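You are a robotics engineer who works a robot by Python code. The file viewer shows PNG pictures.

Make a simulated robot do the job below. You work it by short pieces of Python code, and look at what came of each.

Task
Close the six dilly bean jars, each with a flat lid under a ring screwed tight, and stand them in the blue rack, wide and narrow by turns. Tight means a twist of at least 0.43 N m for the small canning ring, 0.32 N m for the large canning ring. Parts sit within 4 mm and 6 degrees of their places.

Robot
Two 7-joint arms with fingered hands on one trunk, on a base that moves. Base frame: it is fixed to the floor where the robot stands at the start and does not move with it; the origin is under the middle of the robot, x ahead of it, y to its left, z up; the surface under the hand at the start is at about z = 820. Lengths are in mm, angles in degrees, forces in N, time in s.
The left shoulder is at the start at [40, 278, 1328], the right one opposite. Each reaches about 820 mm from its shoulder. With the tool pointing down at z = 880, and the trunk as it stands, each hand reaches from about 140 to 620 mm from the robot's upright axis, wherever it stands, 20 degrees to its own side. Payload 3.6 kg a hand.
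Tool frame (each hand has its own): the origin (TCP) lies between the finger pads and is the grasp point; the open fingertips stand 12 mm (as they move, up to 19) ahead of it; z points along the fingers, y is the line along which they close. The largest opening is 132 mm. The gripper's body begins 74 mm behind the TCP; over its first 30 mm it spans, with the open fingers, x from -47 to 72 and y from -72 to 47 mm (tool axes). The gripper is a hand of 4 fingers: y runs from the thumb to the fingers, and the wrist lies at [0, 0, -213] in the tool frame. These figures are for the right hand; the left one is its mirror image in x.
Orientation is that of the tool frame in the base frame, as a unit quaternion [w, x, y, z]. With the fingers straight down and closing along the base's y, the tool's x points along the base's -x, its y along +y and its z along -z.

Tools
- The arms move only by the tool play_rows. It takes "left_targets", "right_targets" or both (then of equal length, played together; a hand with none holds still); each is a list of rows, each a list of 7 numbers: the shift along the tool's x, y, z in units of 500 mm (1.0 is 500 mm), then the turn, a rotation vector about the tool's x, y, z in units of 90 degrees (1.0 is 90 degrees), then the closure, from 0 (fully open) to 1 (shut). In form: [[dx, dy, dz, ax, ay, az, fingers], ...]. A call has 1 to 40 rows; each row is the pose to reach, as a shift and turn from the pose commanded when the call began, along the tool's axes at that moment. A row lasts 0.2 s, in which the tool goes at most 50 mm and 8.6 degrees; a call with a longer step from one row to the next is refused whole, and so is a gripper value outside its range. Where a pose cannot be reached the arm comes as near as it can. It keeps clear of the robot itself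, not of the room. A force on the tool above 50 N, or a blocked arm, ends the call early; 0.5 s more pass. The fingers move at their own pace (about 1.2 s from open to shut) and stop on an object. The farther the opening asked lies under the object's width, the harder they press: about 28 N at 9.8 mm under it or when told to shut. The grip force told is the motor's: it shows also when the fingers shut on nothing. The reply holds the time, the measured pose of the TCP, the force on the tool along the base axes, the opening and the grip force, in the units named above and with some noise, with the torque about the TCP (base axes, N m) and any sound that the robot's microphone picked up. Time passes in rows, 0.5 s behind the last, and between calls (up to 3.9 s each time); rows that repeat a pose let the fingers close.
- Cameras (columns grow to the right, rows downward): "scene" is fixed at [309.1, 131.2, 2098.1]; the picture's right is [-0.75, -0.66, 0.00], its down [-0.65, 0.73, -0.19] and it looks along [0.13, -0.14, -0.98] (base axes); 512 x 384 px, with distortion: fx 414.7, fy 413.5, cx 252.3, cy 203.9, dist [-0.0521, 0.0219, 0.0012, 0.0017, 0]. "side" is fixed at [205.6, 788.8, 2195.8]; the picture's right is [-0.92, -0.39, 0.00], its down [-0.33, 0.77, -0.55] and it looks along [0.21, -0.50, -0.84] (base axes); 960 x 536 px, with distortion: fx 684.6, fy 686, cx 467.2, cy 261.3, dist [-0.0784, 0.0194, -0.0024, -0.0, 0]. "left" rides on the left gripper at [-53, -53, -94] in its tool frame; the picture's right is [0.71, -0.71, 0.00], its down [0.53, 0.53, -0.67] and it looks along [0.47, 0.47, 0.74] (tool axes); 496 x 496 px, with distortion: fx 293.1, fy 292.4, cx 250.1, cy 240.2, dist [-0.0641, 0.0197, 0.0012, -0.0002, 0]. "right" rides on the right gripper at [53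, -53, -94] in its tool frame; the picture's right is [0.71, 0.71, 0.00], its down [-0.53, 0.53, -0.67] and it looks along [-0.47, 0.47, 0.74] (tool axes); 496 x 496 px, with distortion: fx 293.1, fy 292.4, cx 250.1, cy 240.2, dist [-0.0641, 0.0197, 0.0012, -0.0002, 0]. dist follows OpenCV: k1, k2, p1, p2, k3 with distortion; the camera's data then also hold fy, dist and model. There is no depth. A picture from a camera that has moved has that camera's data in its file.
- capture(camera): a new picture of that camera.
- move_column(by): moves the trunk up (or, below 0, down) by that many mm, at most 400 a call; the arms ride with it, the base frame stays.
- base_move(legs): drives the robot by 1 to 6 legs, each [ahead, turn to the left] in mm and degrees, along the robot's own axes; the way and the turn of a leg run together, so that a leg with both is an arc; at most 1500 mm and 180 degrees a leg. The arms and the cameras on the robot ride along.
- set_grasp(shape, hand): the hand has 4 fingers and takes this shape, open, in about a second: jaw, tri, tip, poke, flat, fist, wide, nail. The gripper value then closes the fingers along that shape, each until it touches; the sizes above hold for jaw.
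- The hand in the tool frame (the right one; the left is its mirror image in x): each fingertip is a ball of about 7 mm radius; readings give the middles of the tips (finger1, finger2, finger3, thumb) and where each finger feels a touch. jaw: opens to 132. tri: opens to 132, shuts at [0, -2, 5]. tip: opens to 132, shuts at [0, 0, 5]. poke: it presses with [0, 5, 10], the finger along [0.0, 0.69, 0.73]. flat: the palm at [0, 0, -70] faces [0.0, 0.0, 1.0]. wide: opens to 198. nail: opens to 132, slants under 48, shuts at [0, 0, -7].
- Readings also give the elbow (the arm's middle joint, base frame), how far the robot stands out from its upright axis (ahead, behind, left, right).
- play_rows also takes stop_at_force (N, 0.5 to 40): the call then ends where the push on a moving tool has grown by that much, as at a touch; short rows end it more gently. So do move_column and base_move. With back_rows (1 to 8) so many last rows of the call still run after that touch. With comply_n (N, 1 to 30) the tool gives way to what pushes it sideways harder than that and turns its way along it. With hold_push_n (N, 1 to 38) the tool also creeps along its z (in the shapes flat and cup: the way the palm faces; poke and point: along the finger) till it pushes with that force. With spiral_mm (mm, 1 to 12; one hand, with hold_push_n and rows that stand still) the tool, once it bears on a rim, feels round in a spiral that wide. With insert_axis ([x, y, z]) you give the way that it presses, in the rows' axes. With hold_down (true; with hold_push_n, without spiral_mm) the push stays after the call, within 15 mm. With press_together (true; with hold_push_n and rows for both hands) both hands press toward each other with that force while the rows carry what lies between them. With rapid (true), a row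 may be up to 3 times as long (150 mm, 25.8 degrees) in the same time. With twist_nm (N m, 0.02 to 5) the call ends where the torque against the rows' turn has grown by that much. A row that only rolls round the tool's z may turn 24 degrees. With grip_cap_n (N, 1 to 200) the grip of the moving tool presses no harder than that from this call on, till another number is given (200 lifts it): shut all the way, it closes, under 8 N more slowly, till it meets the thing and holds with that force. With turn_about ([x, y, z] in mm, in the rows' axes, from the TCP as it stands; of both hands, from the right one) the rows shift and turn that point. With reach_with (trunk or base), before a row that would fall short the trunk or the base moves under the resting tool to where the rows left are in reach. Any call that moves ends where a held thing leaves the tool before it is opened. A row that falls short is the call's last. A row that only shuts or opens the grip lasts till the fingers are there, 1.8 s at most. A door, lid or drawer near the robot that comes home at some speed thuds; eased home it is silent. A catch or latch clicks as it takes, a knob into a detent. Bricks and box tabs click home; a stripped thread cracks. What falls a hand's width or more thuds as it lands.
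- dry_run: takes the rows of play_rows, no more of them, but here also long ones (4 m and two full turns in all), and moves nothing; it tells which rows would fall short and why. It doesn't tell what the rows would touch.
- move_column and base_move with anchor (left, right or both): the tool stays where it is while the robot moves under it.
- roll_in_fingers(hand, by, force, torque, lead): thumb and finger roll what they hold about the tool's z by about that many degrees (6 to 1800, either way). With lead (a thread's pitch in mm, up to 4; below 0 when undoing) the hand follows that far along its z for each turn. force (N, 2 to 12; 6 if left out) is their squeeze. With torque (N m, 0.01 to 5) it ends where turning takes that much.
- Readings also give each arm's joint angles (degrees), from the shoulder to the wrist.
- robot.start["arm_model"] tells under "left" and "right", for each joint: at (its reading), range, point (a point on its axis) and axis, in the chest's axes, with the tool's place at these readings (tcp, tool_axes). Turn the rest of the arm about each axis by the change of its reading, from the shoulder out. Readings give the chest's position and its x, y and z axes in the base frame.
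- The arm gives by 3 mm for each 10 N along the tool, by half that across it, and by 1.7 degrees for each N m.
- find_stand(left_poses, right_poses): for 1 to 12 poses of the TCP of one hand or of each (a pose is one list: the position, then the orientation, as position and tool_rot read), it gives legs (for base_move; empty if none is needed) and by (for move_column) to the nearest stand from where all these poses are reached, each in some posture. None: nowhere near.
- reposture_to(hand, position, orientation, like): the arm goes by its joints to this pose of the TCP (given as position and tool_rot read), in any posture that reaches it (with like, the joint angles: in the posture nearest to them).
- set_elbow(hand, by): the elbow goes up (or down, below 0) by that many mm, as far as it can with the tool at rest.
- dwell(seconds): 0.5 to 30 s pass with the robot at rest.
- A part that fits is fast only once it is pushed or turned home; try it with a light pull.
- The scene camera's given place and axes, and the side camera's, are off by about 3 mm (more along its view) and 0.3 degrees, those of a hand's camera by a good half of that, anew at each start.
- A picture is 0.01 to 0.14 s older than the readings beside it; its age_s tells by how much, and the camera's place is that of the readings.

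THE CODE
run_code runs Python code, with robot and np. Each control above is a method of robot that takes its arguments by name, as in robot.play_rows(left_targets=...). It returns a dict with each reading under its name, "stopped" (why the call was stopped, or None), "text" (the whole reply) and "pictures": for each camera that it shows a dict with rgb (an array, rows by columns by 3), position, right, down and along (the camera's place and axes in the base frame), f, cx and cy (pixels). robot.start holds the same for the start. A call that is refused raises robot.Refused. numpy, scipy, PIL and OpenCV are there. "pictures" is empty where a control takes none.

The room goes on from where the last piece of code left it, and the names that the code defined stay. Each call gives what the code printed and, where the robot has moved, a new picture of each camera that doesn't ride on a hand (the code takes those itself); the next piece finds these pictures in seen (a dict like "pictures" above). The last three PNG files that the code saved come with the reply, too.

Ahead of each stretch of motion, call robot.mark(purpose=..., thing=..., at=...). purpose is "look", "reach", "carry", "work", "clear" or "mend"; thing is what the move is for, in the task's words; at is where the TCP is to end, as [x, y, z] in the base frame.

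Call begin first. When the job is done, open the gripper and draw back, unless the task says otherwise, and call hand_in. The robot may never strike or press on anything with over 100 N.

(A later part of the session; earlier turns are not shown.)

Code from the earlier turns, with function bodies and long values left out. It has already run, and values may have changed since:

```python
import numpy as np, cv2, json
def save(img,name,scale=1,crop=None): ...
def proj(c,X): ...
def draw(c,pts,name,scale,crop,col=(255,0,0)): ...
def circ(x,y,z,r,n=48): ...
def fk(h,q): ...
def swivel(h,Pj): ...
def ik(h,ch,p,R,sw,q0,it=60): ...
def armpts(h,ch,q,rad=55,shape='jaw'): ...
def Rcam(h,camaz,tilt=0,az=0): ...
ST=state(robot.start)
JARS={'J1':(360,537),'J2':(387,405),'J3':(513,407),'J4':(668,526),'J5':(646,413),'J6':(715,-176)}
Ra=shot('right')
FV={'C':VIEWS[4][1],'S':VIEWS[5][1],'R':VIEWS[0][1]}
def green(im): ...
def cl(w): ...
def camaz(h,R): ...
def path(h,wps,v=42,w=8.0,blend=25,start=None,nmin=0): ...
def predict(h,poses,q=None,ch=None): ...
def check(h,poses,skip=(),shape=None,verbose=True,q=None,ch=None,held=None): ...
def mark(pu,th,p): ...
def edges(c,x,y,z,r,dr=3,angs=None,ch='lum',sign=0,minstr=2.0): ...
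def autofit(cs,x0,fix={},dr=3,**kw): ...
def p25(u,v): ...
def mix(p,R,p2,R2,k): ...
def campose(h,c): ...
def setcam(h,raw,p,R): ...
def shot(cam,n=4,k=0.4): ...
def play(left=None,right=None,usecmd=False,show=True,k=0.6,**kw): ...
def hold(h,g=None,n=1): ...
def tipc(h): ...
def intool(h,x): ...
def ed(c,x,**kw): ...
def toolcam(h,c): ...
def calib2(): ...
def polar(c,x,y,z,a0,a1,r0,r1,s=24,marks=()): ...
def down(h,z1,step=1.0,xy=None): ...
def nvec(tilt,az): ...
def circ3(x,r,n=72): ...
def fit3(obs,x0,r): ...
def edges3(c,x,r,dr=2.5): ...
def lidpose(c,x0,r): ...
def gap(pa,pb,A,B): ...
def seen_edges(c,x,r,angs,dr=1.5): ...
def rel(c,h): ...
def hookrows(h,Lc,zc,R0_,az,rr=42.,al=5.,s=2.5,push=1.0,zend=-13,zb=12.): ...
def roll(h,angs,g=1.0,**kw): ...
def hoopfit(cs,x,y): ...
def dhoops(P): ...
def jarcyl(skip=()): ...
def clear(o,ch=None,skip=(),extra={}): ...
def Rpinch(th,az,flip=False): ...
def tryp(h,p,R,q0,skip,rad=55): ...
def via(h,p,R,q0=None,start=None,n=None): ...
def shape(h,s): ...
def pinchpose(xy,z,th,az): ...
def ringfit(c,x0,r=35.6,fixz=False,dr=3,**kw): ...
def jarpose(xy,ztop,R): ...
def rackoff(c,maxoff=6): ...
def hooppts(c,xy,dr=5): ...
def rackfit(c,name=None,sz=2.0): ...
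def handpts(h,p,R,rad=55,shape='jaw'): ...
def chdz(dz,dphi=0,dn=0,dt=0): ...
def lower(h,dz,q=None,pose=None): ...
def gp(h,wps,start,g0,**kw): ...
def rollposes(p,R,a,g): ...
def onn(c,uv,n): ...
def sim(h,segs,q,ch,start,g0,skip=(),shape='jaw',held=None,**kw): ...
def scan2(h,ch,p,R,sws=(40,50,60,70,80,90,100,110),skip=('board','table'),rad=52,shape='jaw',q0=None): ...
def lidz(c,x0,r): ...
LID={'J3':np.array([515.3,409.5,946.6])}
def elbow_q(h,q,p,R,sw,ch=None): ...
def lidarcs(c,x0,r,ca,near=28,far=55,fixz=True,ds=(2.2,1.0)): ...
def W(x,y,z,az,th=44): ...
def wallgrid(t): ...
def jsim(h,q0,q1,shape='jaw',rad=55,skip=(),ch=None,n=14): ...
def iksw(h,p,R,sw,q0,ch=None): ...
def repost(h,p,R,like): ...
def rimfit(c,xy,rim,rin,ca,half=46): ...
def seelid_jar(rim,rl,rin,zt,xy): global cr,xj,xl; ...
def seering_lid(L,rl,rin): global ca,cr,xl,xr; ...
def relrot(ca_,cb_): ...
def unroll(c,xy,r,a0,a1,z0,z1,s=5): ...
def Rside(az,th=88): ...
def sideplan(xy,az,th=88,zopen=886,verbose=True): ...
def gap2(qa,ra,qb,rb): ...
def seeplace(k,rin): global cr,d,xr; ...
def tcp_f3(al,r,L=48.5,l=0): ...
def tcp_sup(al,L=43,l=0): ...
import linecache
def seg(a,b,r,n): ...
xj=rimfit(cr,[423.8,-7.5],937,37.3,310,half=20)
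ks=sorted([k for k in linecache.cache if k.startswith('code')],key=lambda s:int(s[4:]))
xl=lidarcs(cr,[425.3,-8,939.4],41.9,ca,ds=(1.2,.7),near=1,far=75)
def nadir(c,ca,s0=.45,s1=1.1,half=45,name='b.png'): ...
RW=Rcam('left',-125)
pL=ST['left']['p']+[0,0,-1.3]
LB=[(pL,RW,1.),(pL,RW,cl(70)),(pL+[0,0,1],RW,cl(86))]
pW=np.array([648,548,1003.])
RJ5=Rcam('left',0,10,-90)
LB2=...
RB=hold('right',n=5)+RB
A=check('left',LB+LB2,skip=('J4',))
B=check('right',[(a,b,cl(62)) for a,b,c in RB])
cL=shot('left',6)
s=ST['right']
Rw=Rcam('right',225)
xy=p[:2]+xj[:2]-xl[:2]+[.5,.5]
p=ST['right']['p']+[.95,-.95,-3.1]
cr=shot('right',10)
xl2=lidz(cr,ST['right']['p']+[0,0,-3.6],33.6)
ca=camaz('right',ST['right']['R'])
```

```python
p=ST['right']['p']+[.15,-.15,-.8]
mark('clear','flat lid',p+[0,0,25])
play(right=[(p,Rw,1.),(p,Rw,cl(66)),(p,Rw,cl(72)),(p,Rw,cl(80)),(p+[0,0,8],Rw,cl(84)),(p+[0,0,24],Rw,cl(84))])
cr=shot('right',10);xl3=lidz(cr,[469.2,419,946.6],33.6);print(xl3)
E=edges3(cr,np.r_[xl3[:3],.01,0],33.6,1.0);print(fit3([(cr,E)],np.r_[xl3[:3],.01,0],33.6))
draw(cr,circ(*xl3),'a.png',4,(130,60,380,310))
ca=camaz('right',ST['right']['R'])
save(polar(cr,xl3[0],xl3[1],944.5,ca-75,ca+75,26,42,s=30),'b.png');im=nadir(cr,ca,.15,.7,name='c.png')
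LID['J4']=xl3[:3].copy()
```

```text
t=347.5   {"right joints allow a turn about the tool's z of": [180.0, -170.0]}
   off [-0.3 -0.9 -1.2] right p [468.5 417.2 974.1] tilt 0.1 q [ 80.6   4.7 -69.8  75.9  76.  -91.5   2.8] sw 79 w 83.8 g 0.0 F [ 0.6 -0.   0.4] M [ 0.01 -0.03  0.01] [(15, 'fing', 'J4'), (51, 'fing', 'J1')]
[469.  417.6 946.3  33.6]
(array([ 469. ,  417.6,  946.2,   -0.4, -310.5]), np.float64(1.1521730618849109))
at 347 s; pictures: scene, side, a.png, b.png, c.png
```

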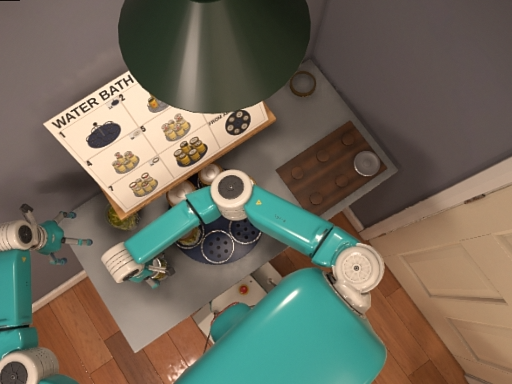

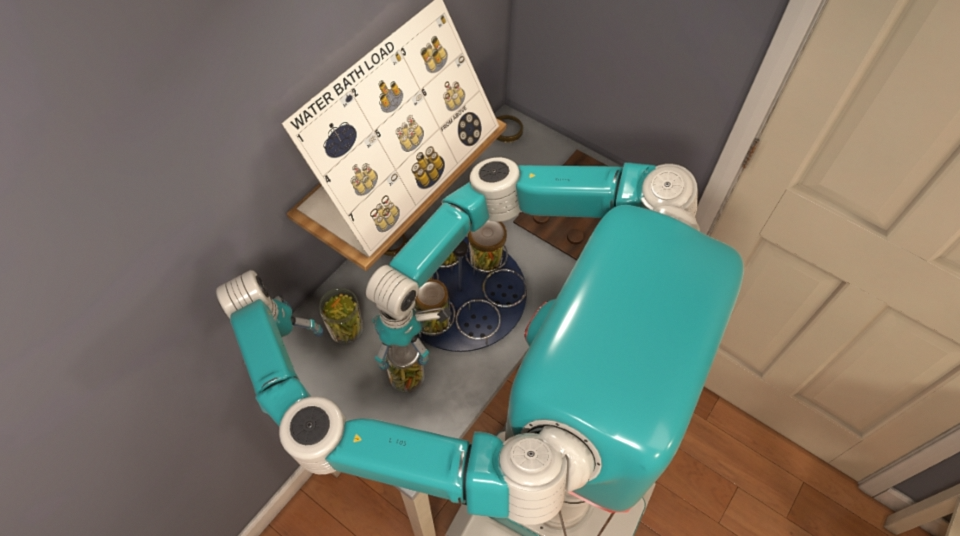

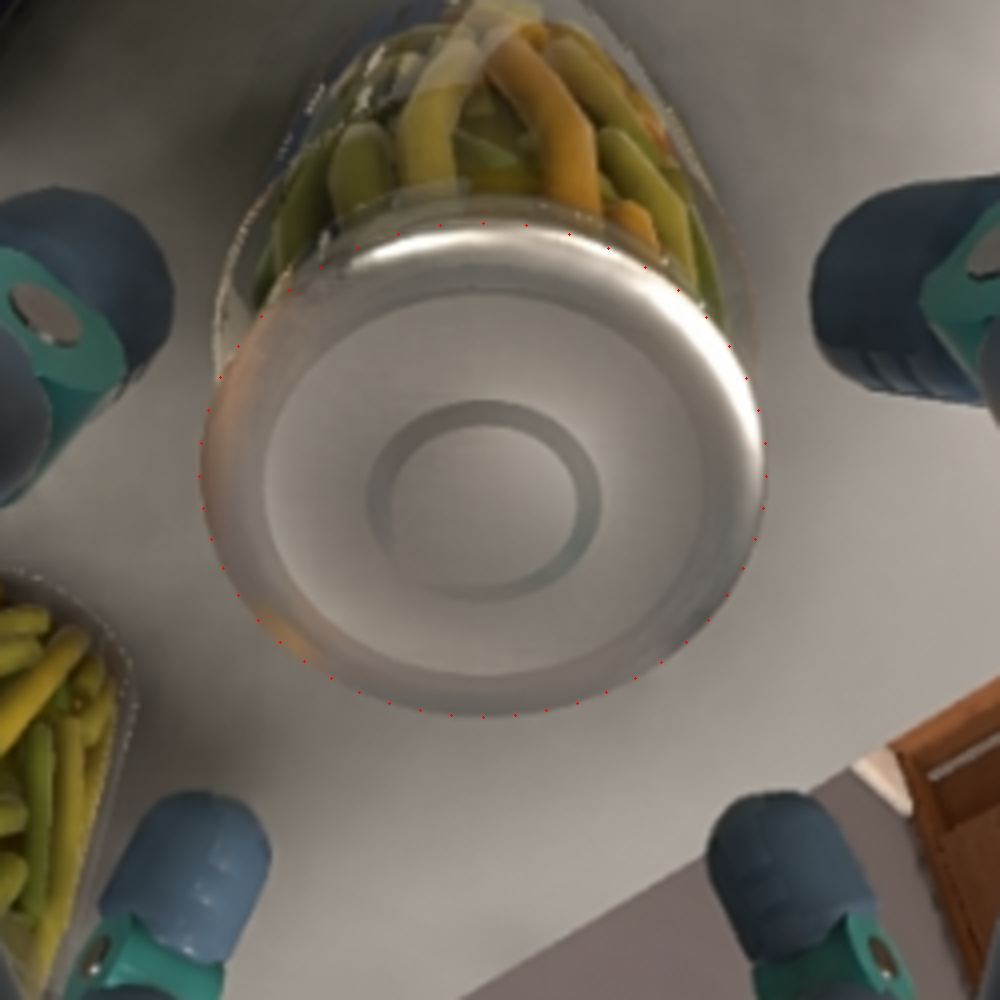

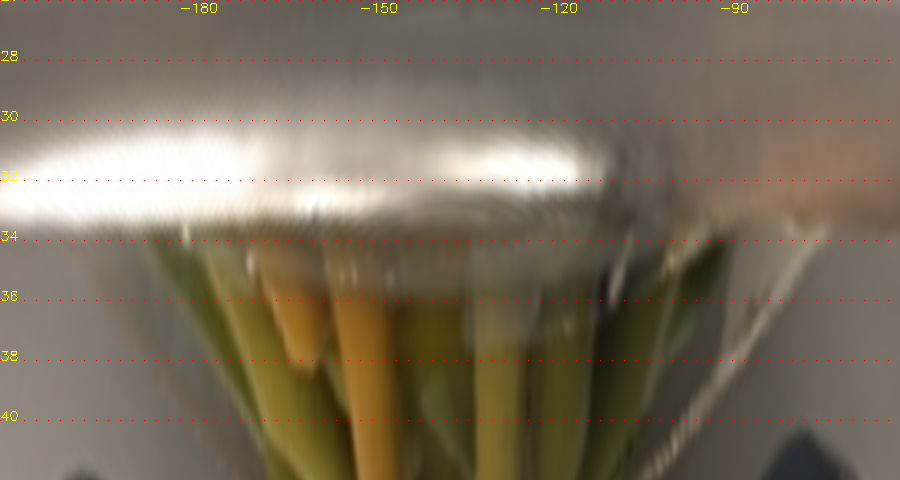

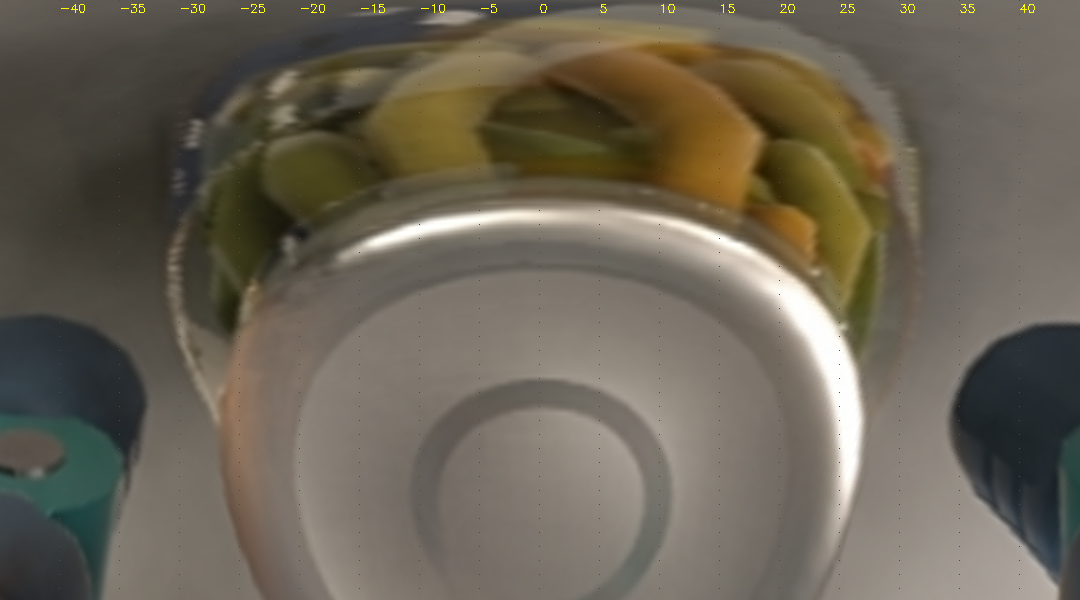

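```python
JARS['J4']=(469.3,418.)
Pw=np.array([[775,t,z] for t in range(-77,382,25) for z in(1000,1040,1080,1100)],float)
def cams(o,nm,dep=0):
    if isinstance(o,dict) and 'rgb' in o and 'position' in o: yield nm,o
    elif dep<2 and isinstance(o,dict):
        for k,v in list(o.items())[:60]: yield from cams(v,f'{nm}[{k}]',dep+1)
    elif dep<2 and isinstance(o,(list,tuple)):
        for k,v in enumerate(o[:200]): yield from cams(v,f'{nm}[{k}]',dep+1)
for k,v in list(globals().items()):
    if k.startswith('_') or k in('seen','LAST','r'): continue
    for nm,c in cams(v,k):
        if c['rgb'].shape[0]!=496: continue
        try:
            dd=Pw-np.asarray(c['position']);cs=(dd@np.asarray(c['along']))/np.linalg.norm(dd,axis=1);uv=proj(c,Pw)
            ok=(cs>.6)&(uv[:,0]>0)&(uv[:,0]<496)&(uv[:,1]>0)&(uv[:,1]<380)
            if ok.any(): print(nm,np.round(c['position']),np.round(c['along'],2).tolist(),ok.sum(),Pw[ok][:,2].max())
        except Exception as ex: print(nm,'?',ex)
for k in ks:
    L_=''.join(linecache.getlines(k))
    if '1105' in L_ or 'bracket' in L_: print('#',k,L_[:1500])
```

```text
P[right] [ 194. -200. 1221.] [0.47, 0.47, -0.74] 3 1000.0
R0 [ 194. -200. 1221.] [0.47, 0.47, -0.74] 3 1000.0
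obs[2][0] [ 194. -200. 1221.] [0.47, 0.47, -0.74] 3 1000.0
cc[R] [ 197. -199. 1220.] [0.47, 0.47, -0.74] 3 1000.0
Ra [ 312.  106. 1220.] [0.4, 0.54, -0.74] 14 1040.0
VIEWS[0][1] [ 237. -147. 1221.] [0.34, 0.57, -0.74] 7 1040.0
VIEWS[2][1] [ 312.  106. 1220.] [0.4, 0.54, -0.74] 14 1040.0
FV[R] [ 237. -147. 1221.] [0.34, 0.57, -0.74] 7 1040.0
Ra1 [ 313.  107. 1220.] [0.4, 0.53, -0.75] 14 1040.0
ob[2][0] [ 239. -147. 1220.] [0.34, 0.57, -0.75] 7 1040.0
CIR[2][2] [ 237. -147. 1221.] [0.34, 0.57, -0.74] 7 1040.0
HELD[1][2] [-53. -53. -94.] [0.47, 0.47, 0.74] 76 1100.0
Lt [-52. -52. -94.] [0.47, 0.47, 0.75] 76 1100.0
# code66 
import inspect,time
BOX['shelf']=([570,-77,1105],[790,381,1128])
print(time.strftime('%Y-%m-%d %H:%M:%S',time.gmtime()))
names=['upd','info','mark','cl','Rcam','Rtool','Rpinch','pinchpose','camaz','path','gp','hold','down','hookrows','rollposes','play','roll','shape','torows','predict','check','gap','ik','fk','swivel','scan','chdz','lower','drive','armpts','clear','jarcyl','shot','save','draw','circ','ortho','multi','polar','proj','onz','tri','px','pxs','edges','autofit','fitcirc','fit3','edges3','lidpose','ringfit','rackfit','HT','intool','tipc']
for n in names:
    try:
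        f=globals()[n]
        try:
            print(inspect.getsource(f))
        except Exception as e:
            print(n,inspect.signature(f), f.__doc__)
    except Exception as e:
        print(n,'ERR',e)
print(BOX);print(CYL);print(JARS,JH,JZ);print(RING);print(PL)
at 347 s; pictures: none, as the robot has not moved
```

```python
sh=np.array([[571,t,z] for t in range(-77,382,10) for z in(1105,1128)]+[[n,t,1105] for n in range(571,782,10) for t in(-77,381)]+[[781,t,822] for t in range(-380,600,15)],float)
draw(Ra,sh,'a.png',2.4,(0,0,496,400))
draw(FV['R'],sh,'b.png',2.4,(0,0,496,400))
cS=shot('side',8);draw(cS,sh,'c.png',4,(250,80,540,330))
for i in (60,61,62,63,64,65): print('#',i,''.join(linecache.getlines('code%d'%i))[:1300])
```

```text
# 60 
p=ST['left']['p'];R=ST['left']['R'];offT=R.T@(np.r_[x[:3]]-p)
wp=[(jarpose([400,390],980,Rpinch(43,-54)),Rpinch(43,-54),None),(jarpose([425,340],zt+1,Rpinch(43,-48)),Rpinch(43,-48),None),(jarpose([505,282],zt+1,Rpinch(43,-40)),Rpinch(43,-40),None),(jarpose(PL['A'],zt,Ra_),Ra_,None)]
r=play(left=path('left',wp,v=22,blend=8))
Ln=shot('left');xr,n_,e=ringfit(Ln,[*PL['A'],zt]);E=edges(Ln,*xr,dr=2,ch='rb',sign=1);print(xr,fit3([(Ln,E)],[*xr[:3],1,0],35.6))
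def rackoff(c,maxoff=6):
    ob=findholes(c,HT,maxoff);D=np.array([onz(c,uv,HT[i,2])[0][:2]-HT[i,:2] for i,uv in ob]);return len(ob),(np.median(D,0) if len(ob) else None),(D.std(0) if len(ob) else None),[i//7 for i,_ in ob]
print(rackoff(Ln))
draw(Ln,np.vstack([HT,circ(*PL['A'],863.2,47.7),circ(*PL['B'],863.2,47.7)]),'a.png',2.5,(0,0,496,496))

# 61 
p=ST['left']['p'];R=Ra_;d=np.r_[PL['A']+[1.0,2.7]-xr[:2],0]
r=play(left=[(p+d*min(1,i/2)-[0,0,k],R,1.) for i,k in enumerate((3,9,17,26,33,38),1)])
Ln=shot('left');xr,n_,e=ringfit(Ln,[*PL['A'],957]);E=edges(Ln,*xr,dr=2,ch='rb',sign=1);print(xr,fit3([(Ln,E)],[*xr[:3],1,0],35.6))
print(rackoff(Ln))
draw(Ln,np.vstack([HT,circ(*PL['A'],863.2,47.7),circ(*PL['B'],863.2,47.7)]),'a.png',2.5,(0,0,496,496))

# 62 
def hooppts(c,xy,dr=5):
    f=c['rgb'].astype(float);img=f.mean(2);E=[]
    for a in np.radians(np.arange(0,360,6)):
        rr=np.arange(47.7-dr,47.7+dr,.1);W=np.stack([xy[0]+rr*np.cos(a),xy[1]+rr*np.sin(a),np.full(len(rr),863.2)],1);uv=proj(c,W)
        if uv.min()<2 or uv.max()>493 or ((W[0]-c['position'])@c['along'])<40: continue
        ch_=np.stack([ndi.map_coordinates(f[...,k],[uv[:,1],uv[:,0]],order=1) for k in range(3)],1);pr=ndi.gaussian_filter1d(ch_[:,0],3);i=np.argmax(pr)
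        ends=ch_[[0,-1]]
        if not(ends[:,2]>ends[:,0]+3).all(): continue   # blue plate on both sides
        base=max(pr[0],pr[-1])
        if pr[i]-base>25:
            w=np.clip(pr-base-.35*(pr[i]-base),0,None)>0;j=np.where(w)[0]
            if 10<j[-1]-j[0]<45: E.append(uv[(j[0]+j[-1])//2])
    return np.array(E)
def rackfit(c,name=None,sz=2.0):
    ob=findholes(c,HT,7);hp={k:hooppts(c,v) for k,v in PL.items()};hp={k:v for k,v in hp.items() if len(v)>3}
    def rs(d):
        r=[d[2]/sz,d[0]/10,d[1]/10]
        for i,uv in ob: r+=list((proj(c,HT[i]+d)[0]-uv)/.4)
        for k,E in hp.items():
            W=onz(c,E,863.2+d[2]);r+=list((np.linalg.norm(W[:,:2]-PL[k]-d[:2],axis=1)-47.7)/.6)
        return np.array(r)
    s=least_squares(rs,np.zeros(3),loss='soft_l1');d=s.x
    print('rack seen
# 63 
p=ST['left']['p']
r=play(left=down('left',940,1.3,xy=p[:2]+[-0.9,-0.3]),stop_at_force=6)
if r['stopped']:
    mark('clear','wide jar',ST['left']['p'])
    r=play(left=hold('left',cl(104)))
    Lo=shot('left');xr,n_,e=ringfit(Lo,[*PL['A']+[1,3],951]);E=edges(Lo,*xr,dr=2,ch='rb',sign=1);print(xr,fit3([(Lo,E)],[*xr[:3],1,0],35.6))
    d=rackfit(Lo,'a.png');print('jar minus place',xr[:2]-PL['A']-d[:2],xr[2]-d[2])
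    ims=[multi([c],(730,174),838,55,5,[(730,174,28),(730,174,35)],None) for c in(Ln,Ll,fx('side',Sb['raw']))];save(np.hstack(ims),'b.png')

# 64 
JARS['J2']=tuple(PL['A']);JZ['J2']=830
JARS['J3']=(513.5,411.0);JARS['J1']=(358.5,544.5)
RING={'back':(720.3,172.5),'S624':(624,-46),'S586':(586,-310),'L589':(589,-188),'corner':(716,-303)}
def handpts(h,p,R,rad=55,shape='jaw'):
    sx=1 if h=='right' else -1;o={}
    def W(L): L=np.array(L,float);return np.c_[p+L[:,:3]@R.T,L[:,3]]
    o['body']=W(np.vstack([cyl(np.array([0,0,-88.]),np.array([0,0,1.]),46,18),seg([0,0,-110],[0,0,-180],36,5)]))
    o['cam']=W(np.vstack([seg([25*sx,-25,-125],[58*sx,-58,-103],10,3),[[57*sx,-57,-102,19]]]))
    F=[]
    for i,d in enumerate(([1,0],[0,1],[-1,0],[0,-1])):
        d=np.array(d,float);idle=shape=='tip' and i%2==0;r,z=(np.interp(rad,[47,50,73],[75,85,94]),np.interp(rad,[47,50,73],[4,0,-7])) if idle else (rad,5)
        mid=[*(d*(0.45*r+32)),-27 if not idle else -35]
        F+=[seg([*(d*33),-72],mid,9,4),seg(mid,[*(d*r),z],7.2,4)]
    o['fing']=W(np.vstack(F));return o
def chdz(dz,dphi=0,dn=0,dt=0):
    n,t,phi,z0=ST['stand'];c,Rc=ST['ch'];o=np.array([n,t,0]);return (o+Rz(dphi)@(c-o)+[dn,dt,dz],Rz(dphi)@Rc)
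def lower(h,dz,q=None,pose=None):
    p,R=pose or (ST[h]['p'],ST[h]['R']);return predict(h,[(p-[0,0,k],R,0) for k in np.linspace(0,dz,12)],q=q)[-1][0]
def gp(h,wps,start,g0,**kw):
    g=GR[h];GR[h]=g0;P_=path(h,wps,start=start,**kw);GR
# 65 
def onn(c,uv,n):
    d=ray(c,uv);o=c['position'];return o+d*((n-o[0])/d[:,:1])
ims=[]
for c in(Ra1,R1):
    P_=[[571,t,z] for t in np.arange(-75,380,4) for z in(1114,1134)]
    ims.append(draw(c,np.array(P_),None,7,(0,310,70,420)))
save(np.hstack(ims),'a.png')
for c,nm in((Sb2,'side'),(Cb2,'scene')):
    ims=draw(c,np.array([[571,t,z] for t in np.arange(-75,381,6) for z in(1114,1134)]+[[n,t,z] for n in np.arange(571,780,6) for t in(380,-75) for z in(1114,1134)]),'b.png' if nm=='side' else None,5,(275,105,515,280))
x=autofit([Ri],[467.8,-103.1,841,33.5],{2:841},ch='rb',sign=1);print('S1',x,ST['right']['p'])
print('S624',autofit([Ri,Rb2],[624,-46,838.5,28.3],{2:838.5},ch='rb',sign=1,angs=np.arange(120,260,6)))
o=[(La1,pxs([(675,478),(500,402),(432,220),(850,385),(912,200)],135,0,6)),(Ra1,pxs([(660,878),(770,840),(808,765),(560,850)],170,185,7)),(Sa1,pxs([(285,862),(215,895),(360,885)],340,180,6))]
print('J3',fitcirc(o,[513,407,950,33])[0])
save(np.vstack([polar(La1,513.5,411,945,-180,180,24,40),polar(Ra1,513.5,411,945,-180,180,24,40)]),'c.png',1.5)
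at 347 s; pictures: a.png, b.png, c.png
```

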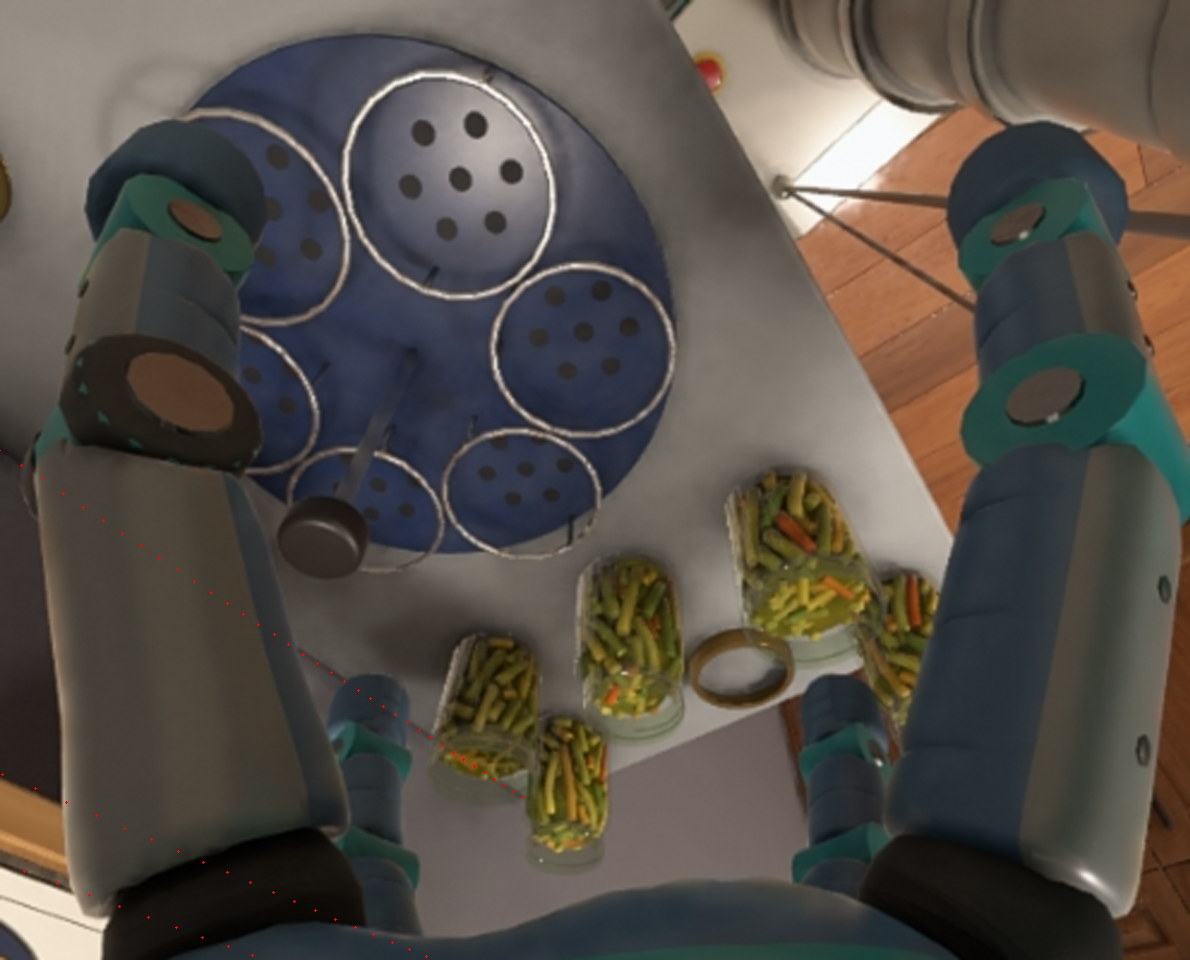

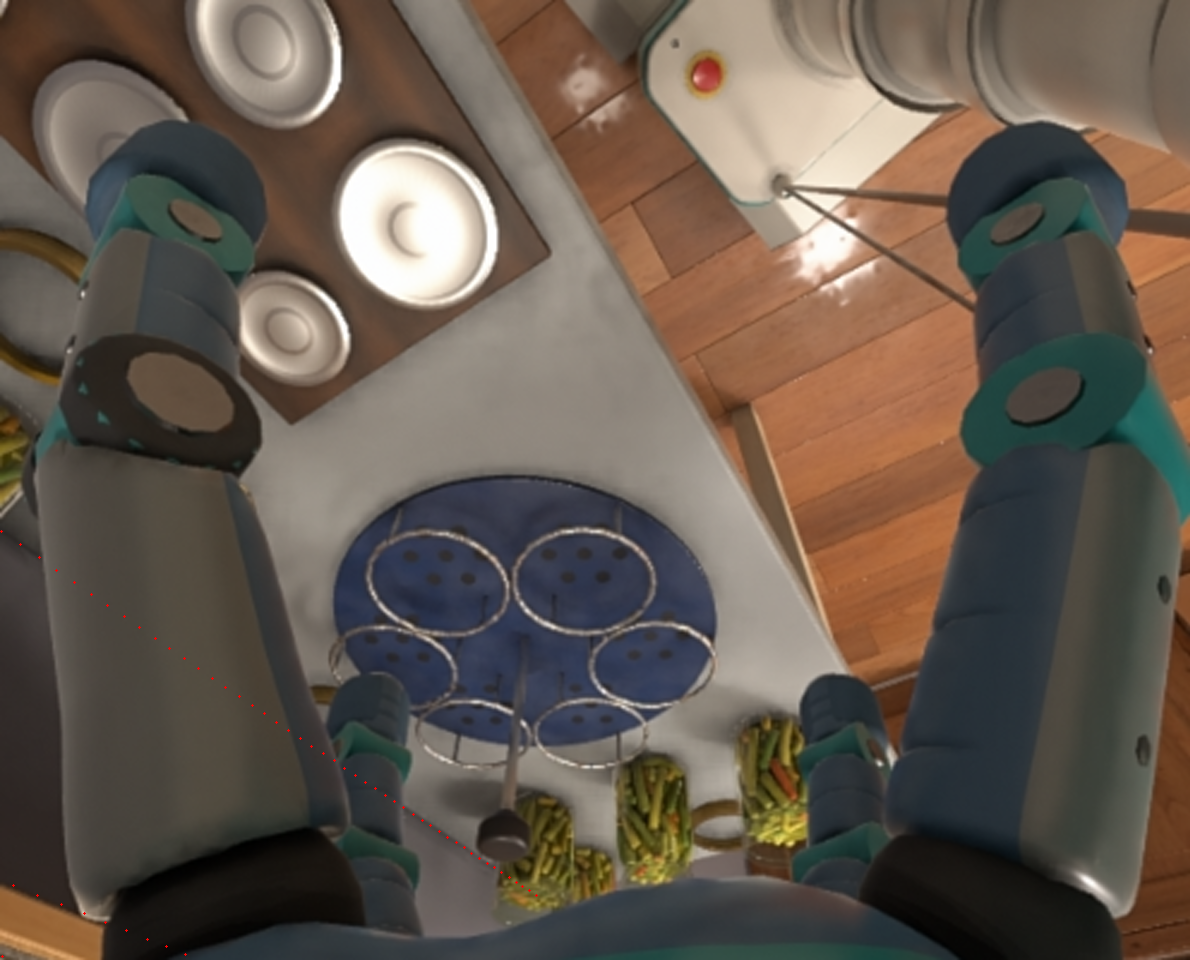

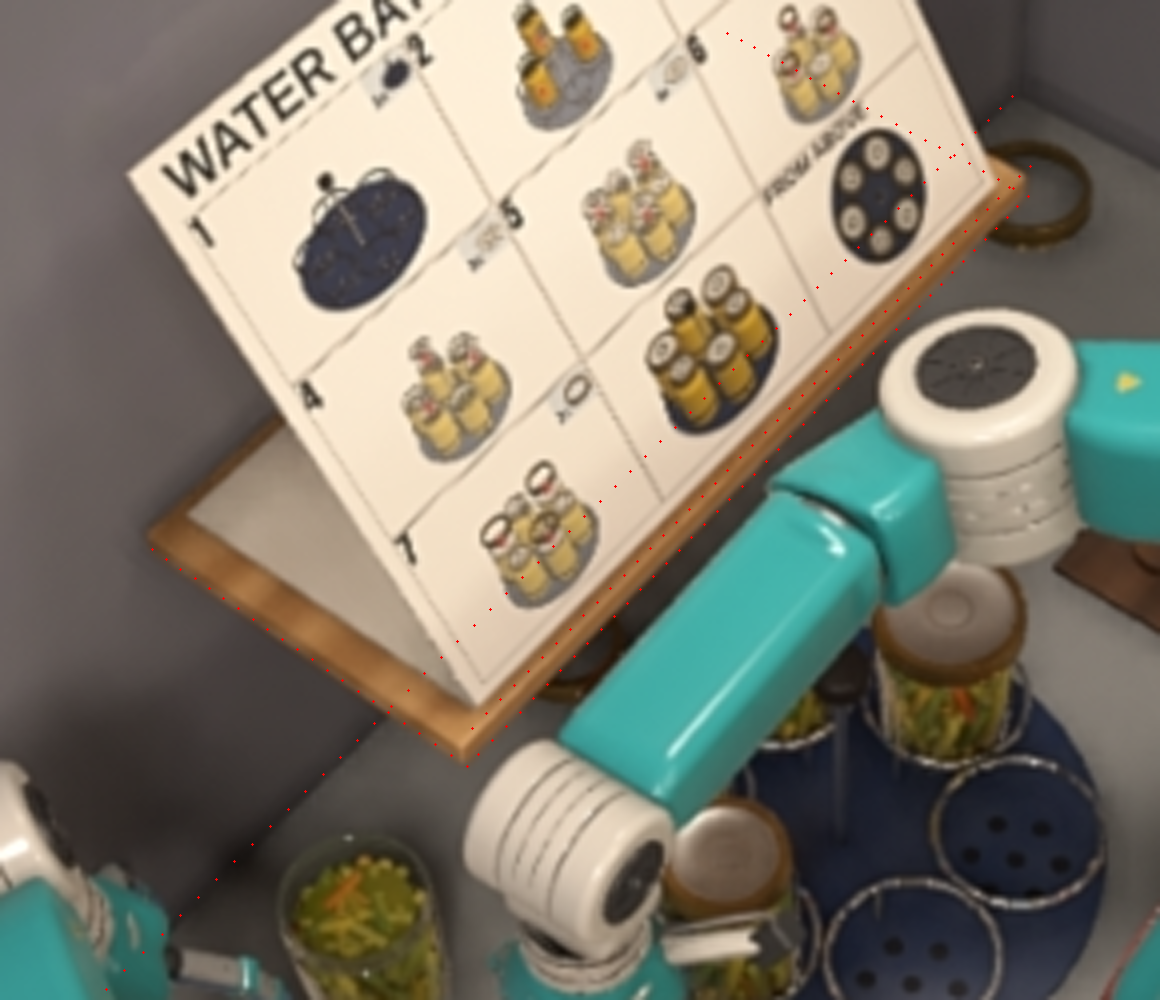

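```python
Rb=Rcam('right',270);pb=np.array([721,171,835.3])
q0=np.array([20,60,-20,60,60,-80,-100.])
for dz in(-70,-90,-110,-130,-150,-170):
    ch=chdz(dz);out=[]
    for sw in(20,30,40,50,60,70):
        q,ok=ik('right',ch,pb,Rb,sw,q0)
        if not ok: out.append('x');continue
        o=armpts('right',ch,q,50);o={k:v for k,v in o.items() if k in('fore','fore0','elbow','upper')}
        c=clear(o,ch,skip=('wallB',),extra=jarcyl());out.append(f'{sw}:{c[0][0]:.0f}({c[0][1]}-{c[0][2]})')
        if sw==50: qq=q
    print(dz,' '.join(out),qq)
ch=chdz(-110);q,ok=ik('right',ch,pb,Rb,45,q0);print([(round(a),b,c) for a,b,c in clear(armpts('right',ch,q,50),ch,skip=('table','rback'),extra=jarcyl())[:10]])
print((ch[0]+fk('right',q)[2]@ch[1].T).round())
```

```text
-70 20:21(fore-shelf) 30:20(fore-shelf) 40:16(fore0-shelf) 50:8(fore0-shelf) 60:-1(fore0-shelf) 70:-11(fore0-shelf) [  66.8   15.3  -36.3   34.3   48.2  -88.7 -104.8]
-90 20:20(fore0-J3) 30:22(fore-shelf) 40:21(fore-shelf) 50:17(fore0-shelf) 60:7(fore0-shelf) 70:-4(fore0-shelf) [  67.2   16.7  -35.9   37.9   48.7  -91.9 -103.4]
-110 20:9(fore0-J3) 30:11(elbow-J6) 40:15(elbow-J6) 50:21(fore-shelf) 60:15(fore0-shelf) 70:4(fore0-shelf) [  67.9   17.9  -35.4   40.7   49.3  -94.6 -102.3]
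-130 20:-1(fore0-J3) 30:-4(elbow-J6) 40:2(elbow-J6) 50:14(elbow-J6) 60:21(fore-shelf) 70:11(fore0-shelf) [  68.9   18.9  -34.9   42.9   49.9  -97.2 -101.4]
-150 20:-12(elbow-J6) 30:-11(elbow-J6) 40:-8(elbow-J6) 50:2(elbow-J6) 60:18(elbow-J6) 70:18(fore0-shelf) [  70.1   19.8  -34.4   44.4   50.6  -99.6 -100.7]
-170 20:-21(upper-J6) 30:-23(elbow-J6) 40:-18(elbow-J6) 50:-9(elbow-J6) 60:9(elbow-J6) 70:21(fore-shelf) [  71.4   20.5  -33.9   45.5   51.3 -101.8 -100.1]
[(12, 'wrist', 'wallB'), (12, 'fing', 'wallB'), (14, 'body', 'wallB'), (20, 'elbow', 'J6'), (20, 'wrist', 'shelf'), (22, 'fore', 'shelf'), (24, 'fing', 'plate'), (28, 'fore0', 'J3'), (30, 'fore0', 'J6'), (31, 'fore0', 'shelf')]
[[ 142.   68. 1129.]
 [ 169.    7. 1141.]
 [ 256.    9. 1105.]
 [ 464.   38. 1039.]
 [ 555.   69. 1028.]
 [ 721.  171. 1048.]
 [ 721.  171.  993.]]
at 347 s; pictures: none, as the robot has not moved
```

```python
chL=chdz(-90)
qg,ok=ik('right',chL,pb,Rb,38,q0);print(qg)
Rt=Rcam('right',270,28,86)
pIn=np.array([700,-135,862.]);pNear=np.array([712,95,858.])
back=[(pb+[-1,-2,7],Rcam('right',270,4,86),None),(pb+[-2,-12,15],Rcam('right',270,15,86),None),(pb+[-5,-36,21],Rcam('right',270,26,86),None),(pNear,Rt,None),(pIn,Rt,None)]
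Pb,Bb=sim('right',back,qg,chL,(pb,Rb),cl(86),skip=('rback',),v=22,blend=5)
for (q,_),(p_,R_,g_) in zip(Bb,Pb):
    c=clear(armpts('right',chL,q,50),chL,extra=jarcyl())
    print(p_.round(),'sw %.0f'%swivel('right',fk('right',q)[2]),q.round(),[(round(a),b,d) for a,b,d in c[:4]])
qIn=Bb[-1][0]
```

```text
[  65.4   13.5  -24.5   37.8   37.3  -94.6 -106.4]
right 17 rows; end q [  48.9   45.6    0.4   36.6   62.   -99.4 -145.1] sw 34 lim 15 err 0.000 [(4, ('fing', 'table'), 0), (7, ('wrist', 'shelf'), 2), (13, ('fing', 'wallB'), 0), (15, ('body', 'wallB'), 0), (15, ('wrist', 'wallB'), 0)]
[720. 169. 841.] sw 36 [  63.   15.  -22.   43.   39.  -96. -106.] [(4, 'fing', 'table'), (5, 'fing', 'rback'), (13, 'wrist', 'shelf'), (13, 'fing', 'wallB')]
[719. 163. 847.] sw 34 [  59.   18.  -18.   49.   43.  -96. -107.] [(6, 'fing', 'rback'), (6, 'fing', 'table'), (7, 'wrist', 'shelf'), (14, 'fing', 'wallB')]
[718. 151. 852.] sw 31 [  55.   21.  -13.   54.   48.  -95. -110.] [(6, 'fing', 'table'), (7, 'wrist', 'shelf'), (13, 'fing', 'rback'), (16, 'fing', 'wallB')]
[716. 131. 856.] sw 28 [  51.   23.   -9.   58.   53.  -95. -113.] [(6, 'fing', 'table'), (11, 'wrist', 'shelf'), (18, 'fing', 'wallB'), (21, 'fing', 'rback')]
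[713. 109. 857.] sw 28 [  49.   25.   -7.   59.   55.  -95. -115.] [(6, 'fing', 'table'), (12, 'wrist', 'shelf'), (21, 'fing', 'wallB'), (24, 'body', 'wallB')]
[712.  88. 858.] sw 29 [  48.   27.   -6.   60.   56.  -96. -117.] [(7, 'fing', 'table'), (12, 'wrist', 'shelf'), (22, 'fing', 'wallB'), (26, 'body', 'wallB')]
[710.  66. 859.] sw 29 [  47.   29.   -5.   60.   57.  -97. -118.] [(7, 'fing', 'table'), (12, 'wrist', 'shelf'), (24, 'fing', 'wallB'), (27, 'body', 'wallB')]
[709.  44. 859.] sw 30 [  46.   31.   -4.   59.   58.  -98. -120.] [(8, 'fing', 'table'), (11, 'wrist', 'shelf'), (25, 'fing', 'wallB'), (28, 'fore', 'shelf')]
[708.  22. 859.] sw 30 [  46.   33.   -3.   58.   59.  -98. -123.] [(8, 'fing', 'table'), (11, 'wrist', 'shelf'), (26, 'fing', 'wallB'), (27, 'fore', 'shelf')]
[707.  -0. 860.] sw 31 [  45.   35.   -2.   57.   60.  -99. -125.] [(8, 'fing', 'table'), (13, 'wrist', 'shelf'), (27, 'fing', 'wallB'), (31, 'body', 'wallB')]
[706. -22. 860.] sw 32 [  45.   37.   -1.   55.   60.  -99. -127.] [(9, 'fing', 'table'), (28, 'wrist', 'shelf'), (28, 'fing', 'wallB'), (32, 'body', 'wallB')]
[705. -44. 860.] sw 32 [  45.   38.   -0.   53.   61. -100. -130.] [(9, 'fing', 'table'), (29, 'fing', 'wallB'), (33, 'body', 'wallB'), (44, 'wrist', 'wallB')]
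[704. -66. 861.] sw 33 [  45.   40.    0.   51.   62. -100. -133.] [(9, 'fing', 'table'), (30, 'fing', 'wallB'), (34, 'body', 'wallB'), (47, 'wrist', 'wallB')]
[702. -88. 861.] sw 33 [  46.   42.    1.   47.   62. -100. -136.] [(10, 'fing', 'table'), (32, 'fing', 'wallB'), (35, 'body', 'wallB'), (48, 'wrist', 'wallB')]
[ 701. -110.  862.] sw 34 [  47.   44.    1.   43.   62. -100. -140.] [(10, 'fing', 'table'), (33, 'fing', 'wallB'), (36, 'body', 'wallB'), (47, 'wrist', 'wallB')]
[ 700. -127.  862.] sw 34 [  48.   45.    1.   39.   62. -100. -143.] [(10, 'fing', 'table'), (34, 'fing', 'wallB'), (37, 'body', 'wallB'), (47, 'wrist', 'wallB')]
[ 700. -135.  862.] sw 34 [  49.   46.    0.   37.   62.  -99. -145.] [(11, 'fing', 'table'), (34, 'fing', 'wallB'), (38, 'body', 'wallB'), (47, 'wrist', 'wallB')]
at 347 s; pictures: none, as the robot has not moved
```

```python
qg,ok=ik('right',chL,pb,Rb,40,q0)
pIn=np.array([700,-160,841.])
back=[(np.array([720.5,165,838.]),Rb,cl(114)),(np.array([720,95,840.]),Rb,cl(114)),(np.array([712,40,841.]),Rb,cl(100)),(pIn,Rb,cl(100))]
Pb,Bb=sim('right',back,qg,chL,(pb,Rb),cl(100),skip=('rback',),v=24,blend=5)
for (q,_),(p_,R_,g_) in zip(Bb,Pb):
    c=clear(armpts('right',chL,q,66*(1-g_)+7),chL,extra=jarcyl())
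    print(p_.round(),'sw %.0f'%swivel('right',fk('right',q)[2]),q.round(),[(round(a),b,d) for a,b,d in c[:6]])
qIn=Bb[-1][0]
s=ST['right']
T1=path('right',[(s['p']+[-10,-18,14],Rw,None),([420,325,992],Rcam('right',228),None),([404,180,985],Rcam('right',232),None),([420,30,982],Rcam('right',238),None),([480,-130,965],Rcam('right',246),cl(100))],blend=18)
B=check('right',T1)
```

```text
right 16 rows; end q [  47.2   46.7  -15.8   50.4   48.9  -97.  -132.3] sw 49 lim 14 err 0.000 [(3, ('fing', 'table'), 0), (8, ('fing', 'wallB'), 1), (12, ('fing', 'plate'), 1), (13, ('wrist', 'wallB'), 0), (14, ('wrist', 'shelf'), 6)]
[721. 164. 838.] sw 40 [  65.   15.  -26.   40.   39.  -95. -106.] [(3, 'fing', 'table'), (9, 'fing', 'wallB'), (13, 'wrist', 'wallB'), (14, 'fing', 'rback'), (15, 'body', 'wallB'), (15, 'fing', 'plate')]
[720. 143. 839.] sw 40 [  63.   18.  -26.   44.   40.  -97. -106.] [(4, 'fing', 'table'), (6, 'fing', 'rback'), (8, 'fing', 'wallB'), (12, 'fing', 'plate'), (14, 'wrist', 'wallB'), (15, 'body', 'wallB')]
[720. 120. 839.] sw 41 [  61.   20.  -25.   47.   40.  -98. -107.] [(3, 'fing', 'rback'), (5, 'fing', 'table'), (8, 'fing', 'wallB'), (12, 'fing', 'plate'), (14, 'wrist', 'wallB'), (15, 'body', 'wallB')]
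[720.  97. 840.] sw 41 [  59.   23.  -24.   50.   41.  -99. -109.] [(6, 'fing', 'table'), (9, 'fing', 'wallB'), (12, 'fing', 'rback'), (14, 'wrist', 'wallB'), (15, 'body', 'wallB'), (15, 'fing', 'plate')]
[717.  74. 840.] sw 42 [  57.   26.  -23.   53.   42. -100. -110.] [(6, 'fing', 'table'), (13, 'fing', 'wallB'), (15, 'wrist', 'shelf'), (18, 'wrist', 'wallB'), (18, 'body', 'wallB'), (19, 'fore', 'shelf')]
[714.  51. 841.] sw 43 [  55.   28.  -23.   56.   43. -101. -111.] [(7, 'fing', 'table'), (15, 'wrist', 'shelf'), (17, 'fing', 'wallB'), (19, 'fore', 'shelf'), (21, 'wrist', 'wallB'), (21, 'body', 'wallB')]
[711.  28. 841.] sw 43 [  53.   31.  -22.   57.   43. -101. -112.] [(7, 'fing', 'table'), (14, 'wrist', 'shelf'), (19, 'fore', 'shelf'), (20, 'fing', 'wallB'), (24, 'body', 'wallB'), (24, 'wrist', 'wallB')]
[710.   5. 841.] sw 44 [  52.   33.  -21.   58.   44. -101. -114.] [(7, 'fing', 'table'), (14, 'wrist', 'shelf'), (19, 'fore', 'shelf'), (21, 'fing', 'wallB'), (25, 'body', 'wallB'), (26, 'wrist', 'wallB')]
[709. -18. 841.] sw 45 [  51.   35.  -20.   59.   45. -101. -116.] [(7, 'fing', 'table'), (15, 'wrist', 'shelf'), (19, 'fore', 'shelf'), (23, 'fing', 'wallB'), (26, 'body', 'wallB'), (28, 'wrist', 'wallB')]
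[707. -41. 841.] sw 46 [  50.   37.  -19.   59.   46. -101. -118.] [(7, 'fing', 'table'), (15, 'wrist', 'shelf'), (19, 'fore', 'shelf'), (24, 'fing', 'wallB'), (28, 'body', 'wallB'), (30, 'wrist', 'wallB')]
[706. -64. 841.] sw 46 [  49.   39.  -18.   58.   46. -100. -120.] [(7, 'fing', 'table'), (15, 'wrist', 'shelf'), (18, 'fore', 'shelf'), (25, 'fing', 'wallB'), (29, 'body', 'wallB'), (32, 'wrist', 'wallB')]
[704. -87. 841.] sw 47 [  48.   41.  -18.   57.   47. -100. -123.] [(7, 'fing', 'table'), (15, 'wrist', 'shelf'), (20, 'fore', 'shelf'), (27, 'fing', 'wallB'), (31, 'body', 'wallB'), (34, 'wrist', 'wallB')]
[ 703. -110.  841.] sw 48 [  47.   43.  -17.   55.   48.  -99. -126.] [(7, 'fing', 'table'), (15, 'wrist', 'shelf'), (28, 'fing', 'wallB'), (29, 'fore', 'shelf'), (32, 'body', 'wallB'), (37, 'wrist', 'wallB')]
[ 702. -133.  841.] sw 49 [  47.   45.  -16.   53.   48.  -98. -129.] [(7, 'fing', 'table'), (27, 'wrist', 'shelf'), (30, 'fing', 'wallB'), (33, 'body', 'wallB'), (39, 'wrist', 'chart'), (39, 'wrist', 'wallB')]
[ 701. -151.  841.] sw 49 [  47.   46.  -16.   51.   49.  -97. -131.] [(7, 'fing', 'table'), (31, 'fing', 'wallB'), (34, 'body', 'wallB'), (42, 'wrist', 'wallB'), (42, 'wrist', 'shelf'), (53, 'wrist', 'chart')]
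[ 700. -160.  841.] sw 49 [  47.   47.  -16.   50.   49.  -97. -132.] [(7, 'fing', 'table'), (31, 'fing', 'wallB'), (35, 'body', 'wallB'), (43, 'wrist', 'wallB'), (50, 'wrist', 'shelf'), (55, 'fing', 'rcorner')]
right 16 rows; end q [ 43.9  98.9 -63.1 120.6  89.1 -66.3 -68. ] sw 111 lim 4 err 0.000 [(19, ('fing', 'J1'), 4), (20, ('fing', 'J4'), 0), (20, ('fing', 'J6'), 9), (21, ('fing', 'knob'), 6), (34, ('fing', 'post'), 6)]
at 347 s; pictures: none, as the robot has not moved
```

```python
pH=np.array([690,-175,880.])
for mid,czm in(([480,-100,978],246),([500,-130,978],246),([470,-70,980],242)):
    T1=path('right',[(s['p']+[-10,-18,16],Rw,None),([416,325,995],Rcam('right',228),None),([402,180,987],Rcam('right',232),None),([418,40,985],Rcam('right',238),None),(mid,Rcam('right',czm),cl(100))],blend=16)
    print(mid);B=check('right',T1)
    qm=B[-1][0];print('lowered',[(round(a),b,d) for a,b,d in clear(armpts('right',chL,qm,57),chL,extra=jarcyl())[:4]])
    qH=iksw('right',pH,Rb,54,qm,ch=chL);print(qH);jsim('right',qm,qH,rad=57,ch=chL)
print('left lowered',[(round(a),b,d) for a,b,d in clear(armpts('left',chL,ST['left']['q'],61),chL,extra=jarcyl())[:4]])
P2,B2=sim('right',[(pIn+[0,0,8],Rb,None),([703,-120,841],Rb,None),([712,40,841],Rb,None)],qH,chL,(pH,Rb),cl(100),v=24,blend=6)
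```

```text
[480, -100, 978]
right 15 rows; end q [ 46.4  96.3 -61.3 123.6  88.5 -70.5 -62.2] sw 107 lim 4 err 0.000 [(21, ('fing', 'J4'), 0), (22, ('fing', 'knob'), 6), (23, ('fing', 'J1'), 4), (23, ('fing', 'J6'), 9), (36, ('fing', 'post'), 6)]
lowered [(46, 'elbow', 'wallR'), (46, 'wrist', 'shelf'), (49, 'fing', 'board'), (53, 'upper', 'wallR')]
[  47.3   52.6  -18.2   56.    55.1 -100.7 -130.2]
jsim [(-13, ('wrist', 'shelf'), 4), (-2, ('body', 'shelf'), 4), (2, ('wrist', 'chart'), 4), (16, ('fore', 'shelf'), 5), (21, ('body', 'chart'), 5)]
[[480.0, -100.0, 888.0], [552.0, -112.0, 904.0], [611.0, -124.0, 921.0], [656.0, -139.0, 934.0], [685.0, -156.0, 936.0], [698.0, -169.0, 925.0], [696.0, -176.0, 898.0]]
[500, -130, 978]
right 16 rows; end q [ 46.   96.9 -61.4 116.9  91.  -69.9 -70. ] sw 108 lim 4 err 0.000 [(21, ('fing', 'J4'), 0), (23, ('fing', 'J1'), 4), (23, ('fing', 'J6'), 9), (23, ('fing', 'knob'), 6), (37, ('fing', 'post'), 6)]
lowered [(45, 'elbow', 'wallR'), (49, 'fing', 'board'), (52, 'wrist', 'shelf'), (53, 'upper', 'wallR')]
[  47.3   52.6  -18.2   56.    55.1 -100.7 -130.2]
jsim [(5, ('wrist', 'shelf'), 3), (21, ('body', 'shelf'), 3), (23, ('wrist', 'chart'), 4), (33, ('fing', 'wallB'), 11), (34, ('fore', 'shelf'), 4)]
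[[500.0, -130.0, 888.0], [565.0, -139.0, 903.0], [618.0, -148.0, 919.0], [658.0, -158.0, 931.0], [684.0, -168.0, 932.0], [697.0, -176.0, 921.0], [696.0, -178.0, 896.0]]
[470, -70, 980]
right 14 rows; end q [ 47.9  93.4 -60.9 127.8  86.5 -72.9 -51.2] sw 104 lim 4 err 0.000 [(22, ('fing', 'J4'), 0), (22, ('fing', 'knob'), 6), (23, ('fing', 'J1'), 4), (23, ('fing', 'J6'), 9), (36, ('fing', 'post'), 6)]
lowered [(51, 'fing', 'board'), (51, 'elbow', 'wallR'), (52, 'wrist', 'shelf'), (55, 'fing', 'hoops')]
[  47.3   52.6  -18.2   56.    55.1 -100.7 -130.2]
jsim [(-25, ('body', 'shelf'), 4), (-19, ('wrist', 'shelf'), 5), (-10, ('wrist', 'chart'), 5), (-4, ('fore', 'shelf'), 5), (-1, ('body', 'chart'), 5)]
[[470.0, -70.0, 890.0], [546.0, -83.0, 906.0], [609.0, -98.0, 924.0], [655.0, -118.0, 937.0], [686.0, -140.0, 939.0], [699.0, -160.0, 927.0], [697.0, -173.0, 899.0]]
left lowered [(35, 'cam', 'wallB'), (53, 'fing', 'J5'), (74, 'fing', 'table'), (83, 'fing', 'wallB')]
right 12 rows; end q [  54.6   31.5  -26.4   57.    47.3  -99.6 -109.6] sw 47 lim 15 err 0.000 [(7, ('fing', 'table'), 10), (14, ('wrist', 'shelf'), 11), (18, ('fore', 'shelf'), 6), (19, ('fing', 'wallB'), 11), (23, ('body', 'wallB'), 11)]
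at 347 s; pictures: none, as the robot has not moved
```

```python
pH=np.array([695,-178,868.])
for mid,czm in(([600,-195,968],256),([640,-195,965],260)):
    T1=path('right',[(s['p']+[-10,-18,16],Rw,None),([416,325,995],Rcam('right',228),None),([402,180,987],Rcam('right',232),None),([418,40,985],Rcam('right',238),None),([480,-130,978],Rcam('right',247),cl(100)),(mid,Rcam('right',czm),cl(100))],blend=16)
    print(mid);B=check('right',T1);check('right',T1[11:],q=B[10][0])
    qm=B[-1][0];print('lowered',[(round(a),b,d) for a,b,d in clear(armpts('right',chL,qm,57),chL,extra=jarcyl())[:4]])
    qH=iksw('right',pH,Rb,52,qm,ch=chL);print(qH);jsim('right',qm,qH,rad=57,ch=chL)
```

```text
[600, -195, 968]
right 19 rows; end q [  50.7   84.4  -61.7   85.2   93.3  -75.8 -100.8] sw 102 lim 3 err 0.000 [(21, ('fing', 'J4'), 0), (22, ('fing', 'knob'), 6), (23, ('fing', 'J1'), 4), (23, ('fing', 'J6'), 9), (36, ('fing', 'post'), 6)]
right 8 rows; end q [  50.7   84.4  -61.7   85.2   93.3  -75.8 -100.8] sw 102 lim 8 err 0.000 [(42, ('elbow', 'wallR'), 3), (44, ('fing', 'J6'), 0), (50, ('elbow', 'casing'), 3), (51, ('upper', 'wallR'), 3), (54, ('body', 'shelf'), 4)]
lowered [(44, 'fing', 'table'), (47, 'fing', 'board'), (61, 'fing', 'rcorner'), (70, 'elbow', 'wallR')]
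[  47.8   50.7  -17.1   52.3   52.5  -99.2 -132.5]
jsim [(31, ('fing', 'wallB'), 10), (34, ('fing', 'table'), 13), (39, ('body', 'wallB'), 12), (43, ('fing', 'rcorner'), 13), (47, ('fing', 'board'), 0)]
[[600.0, -195.0, 878.0], [635.0, -191.0, 890.0], [663.0, -188.0, 899.0], [683.0, -186.0, 904.0], [696.0, -186.0, 903.0], [701.0, -184.0, 894.0], [699.0, -181.0, 878.0]]
[640, -195, 965]
right 20 rows; end q [  54.6   76.8  -61.9   72.8   91.8  -78.9 -109.6] sw 98 lim 4 err 0.000 [(21, ('fing', 'J4'), 0), (23, ('fing', 'J1'), 4), (23, ('fing', 'J6'), 9), (23, ('fing', 'knob'), 6), (36, ('fing', 'post'), 6)]
right 9 rows; end q [  54.6   76.8  -61.9   72.8   91.8  -78.9 -109.6] sw 98 lim 8 err 0.000 [(42, ('elbow', 'wallR'), 3), (42, ('fing', 'J6'), 0), (49, ('body', 'shelf'), 4), (50, ('elbow', 'casing'), 3), (51, ('upper', 'wallR'), 3)]
lowered [(36, 'fing', 'rcorner'), (41, 'fing', 'table'), (75, 'wrist', 'shelf'), (76, 'fing', 'board')]
[  47.8   50.7  -17.1   52.3   52.5  -99.2 -132.5]
jsim [(31, ('fing', 'wallB'), 10), (34, ('fing', 'table'), 13), (36, ('fing', 'rcorner'), 0), (38, ('body', 'wallB'), 11), (48, ('wrist', 'wallB'), 13)]
[[640.0, -195.0, 875.0], [662.0, -188.0, 884.0], [680.0, -184.0, 890.0], [692.0, -181.0, 893.0], [700.0, -179.0, 892.0], [702.0, -179.0, 886.0], [699.0, -179.0, 875.0]]
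at 347 s; pictures: none, as the robot has not moved
```

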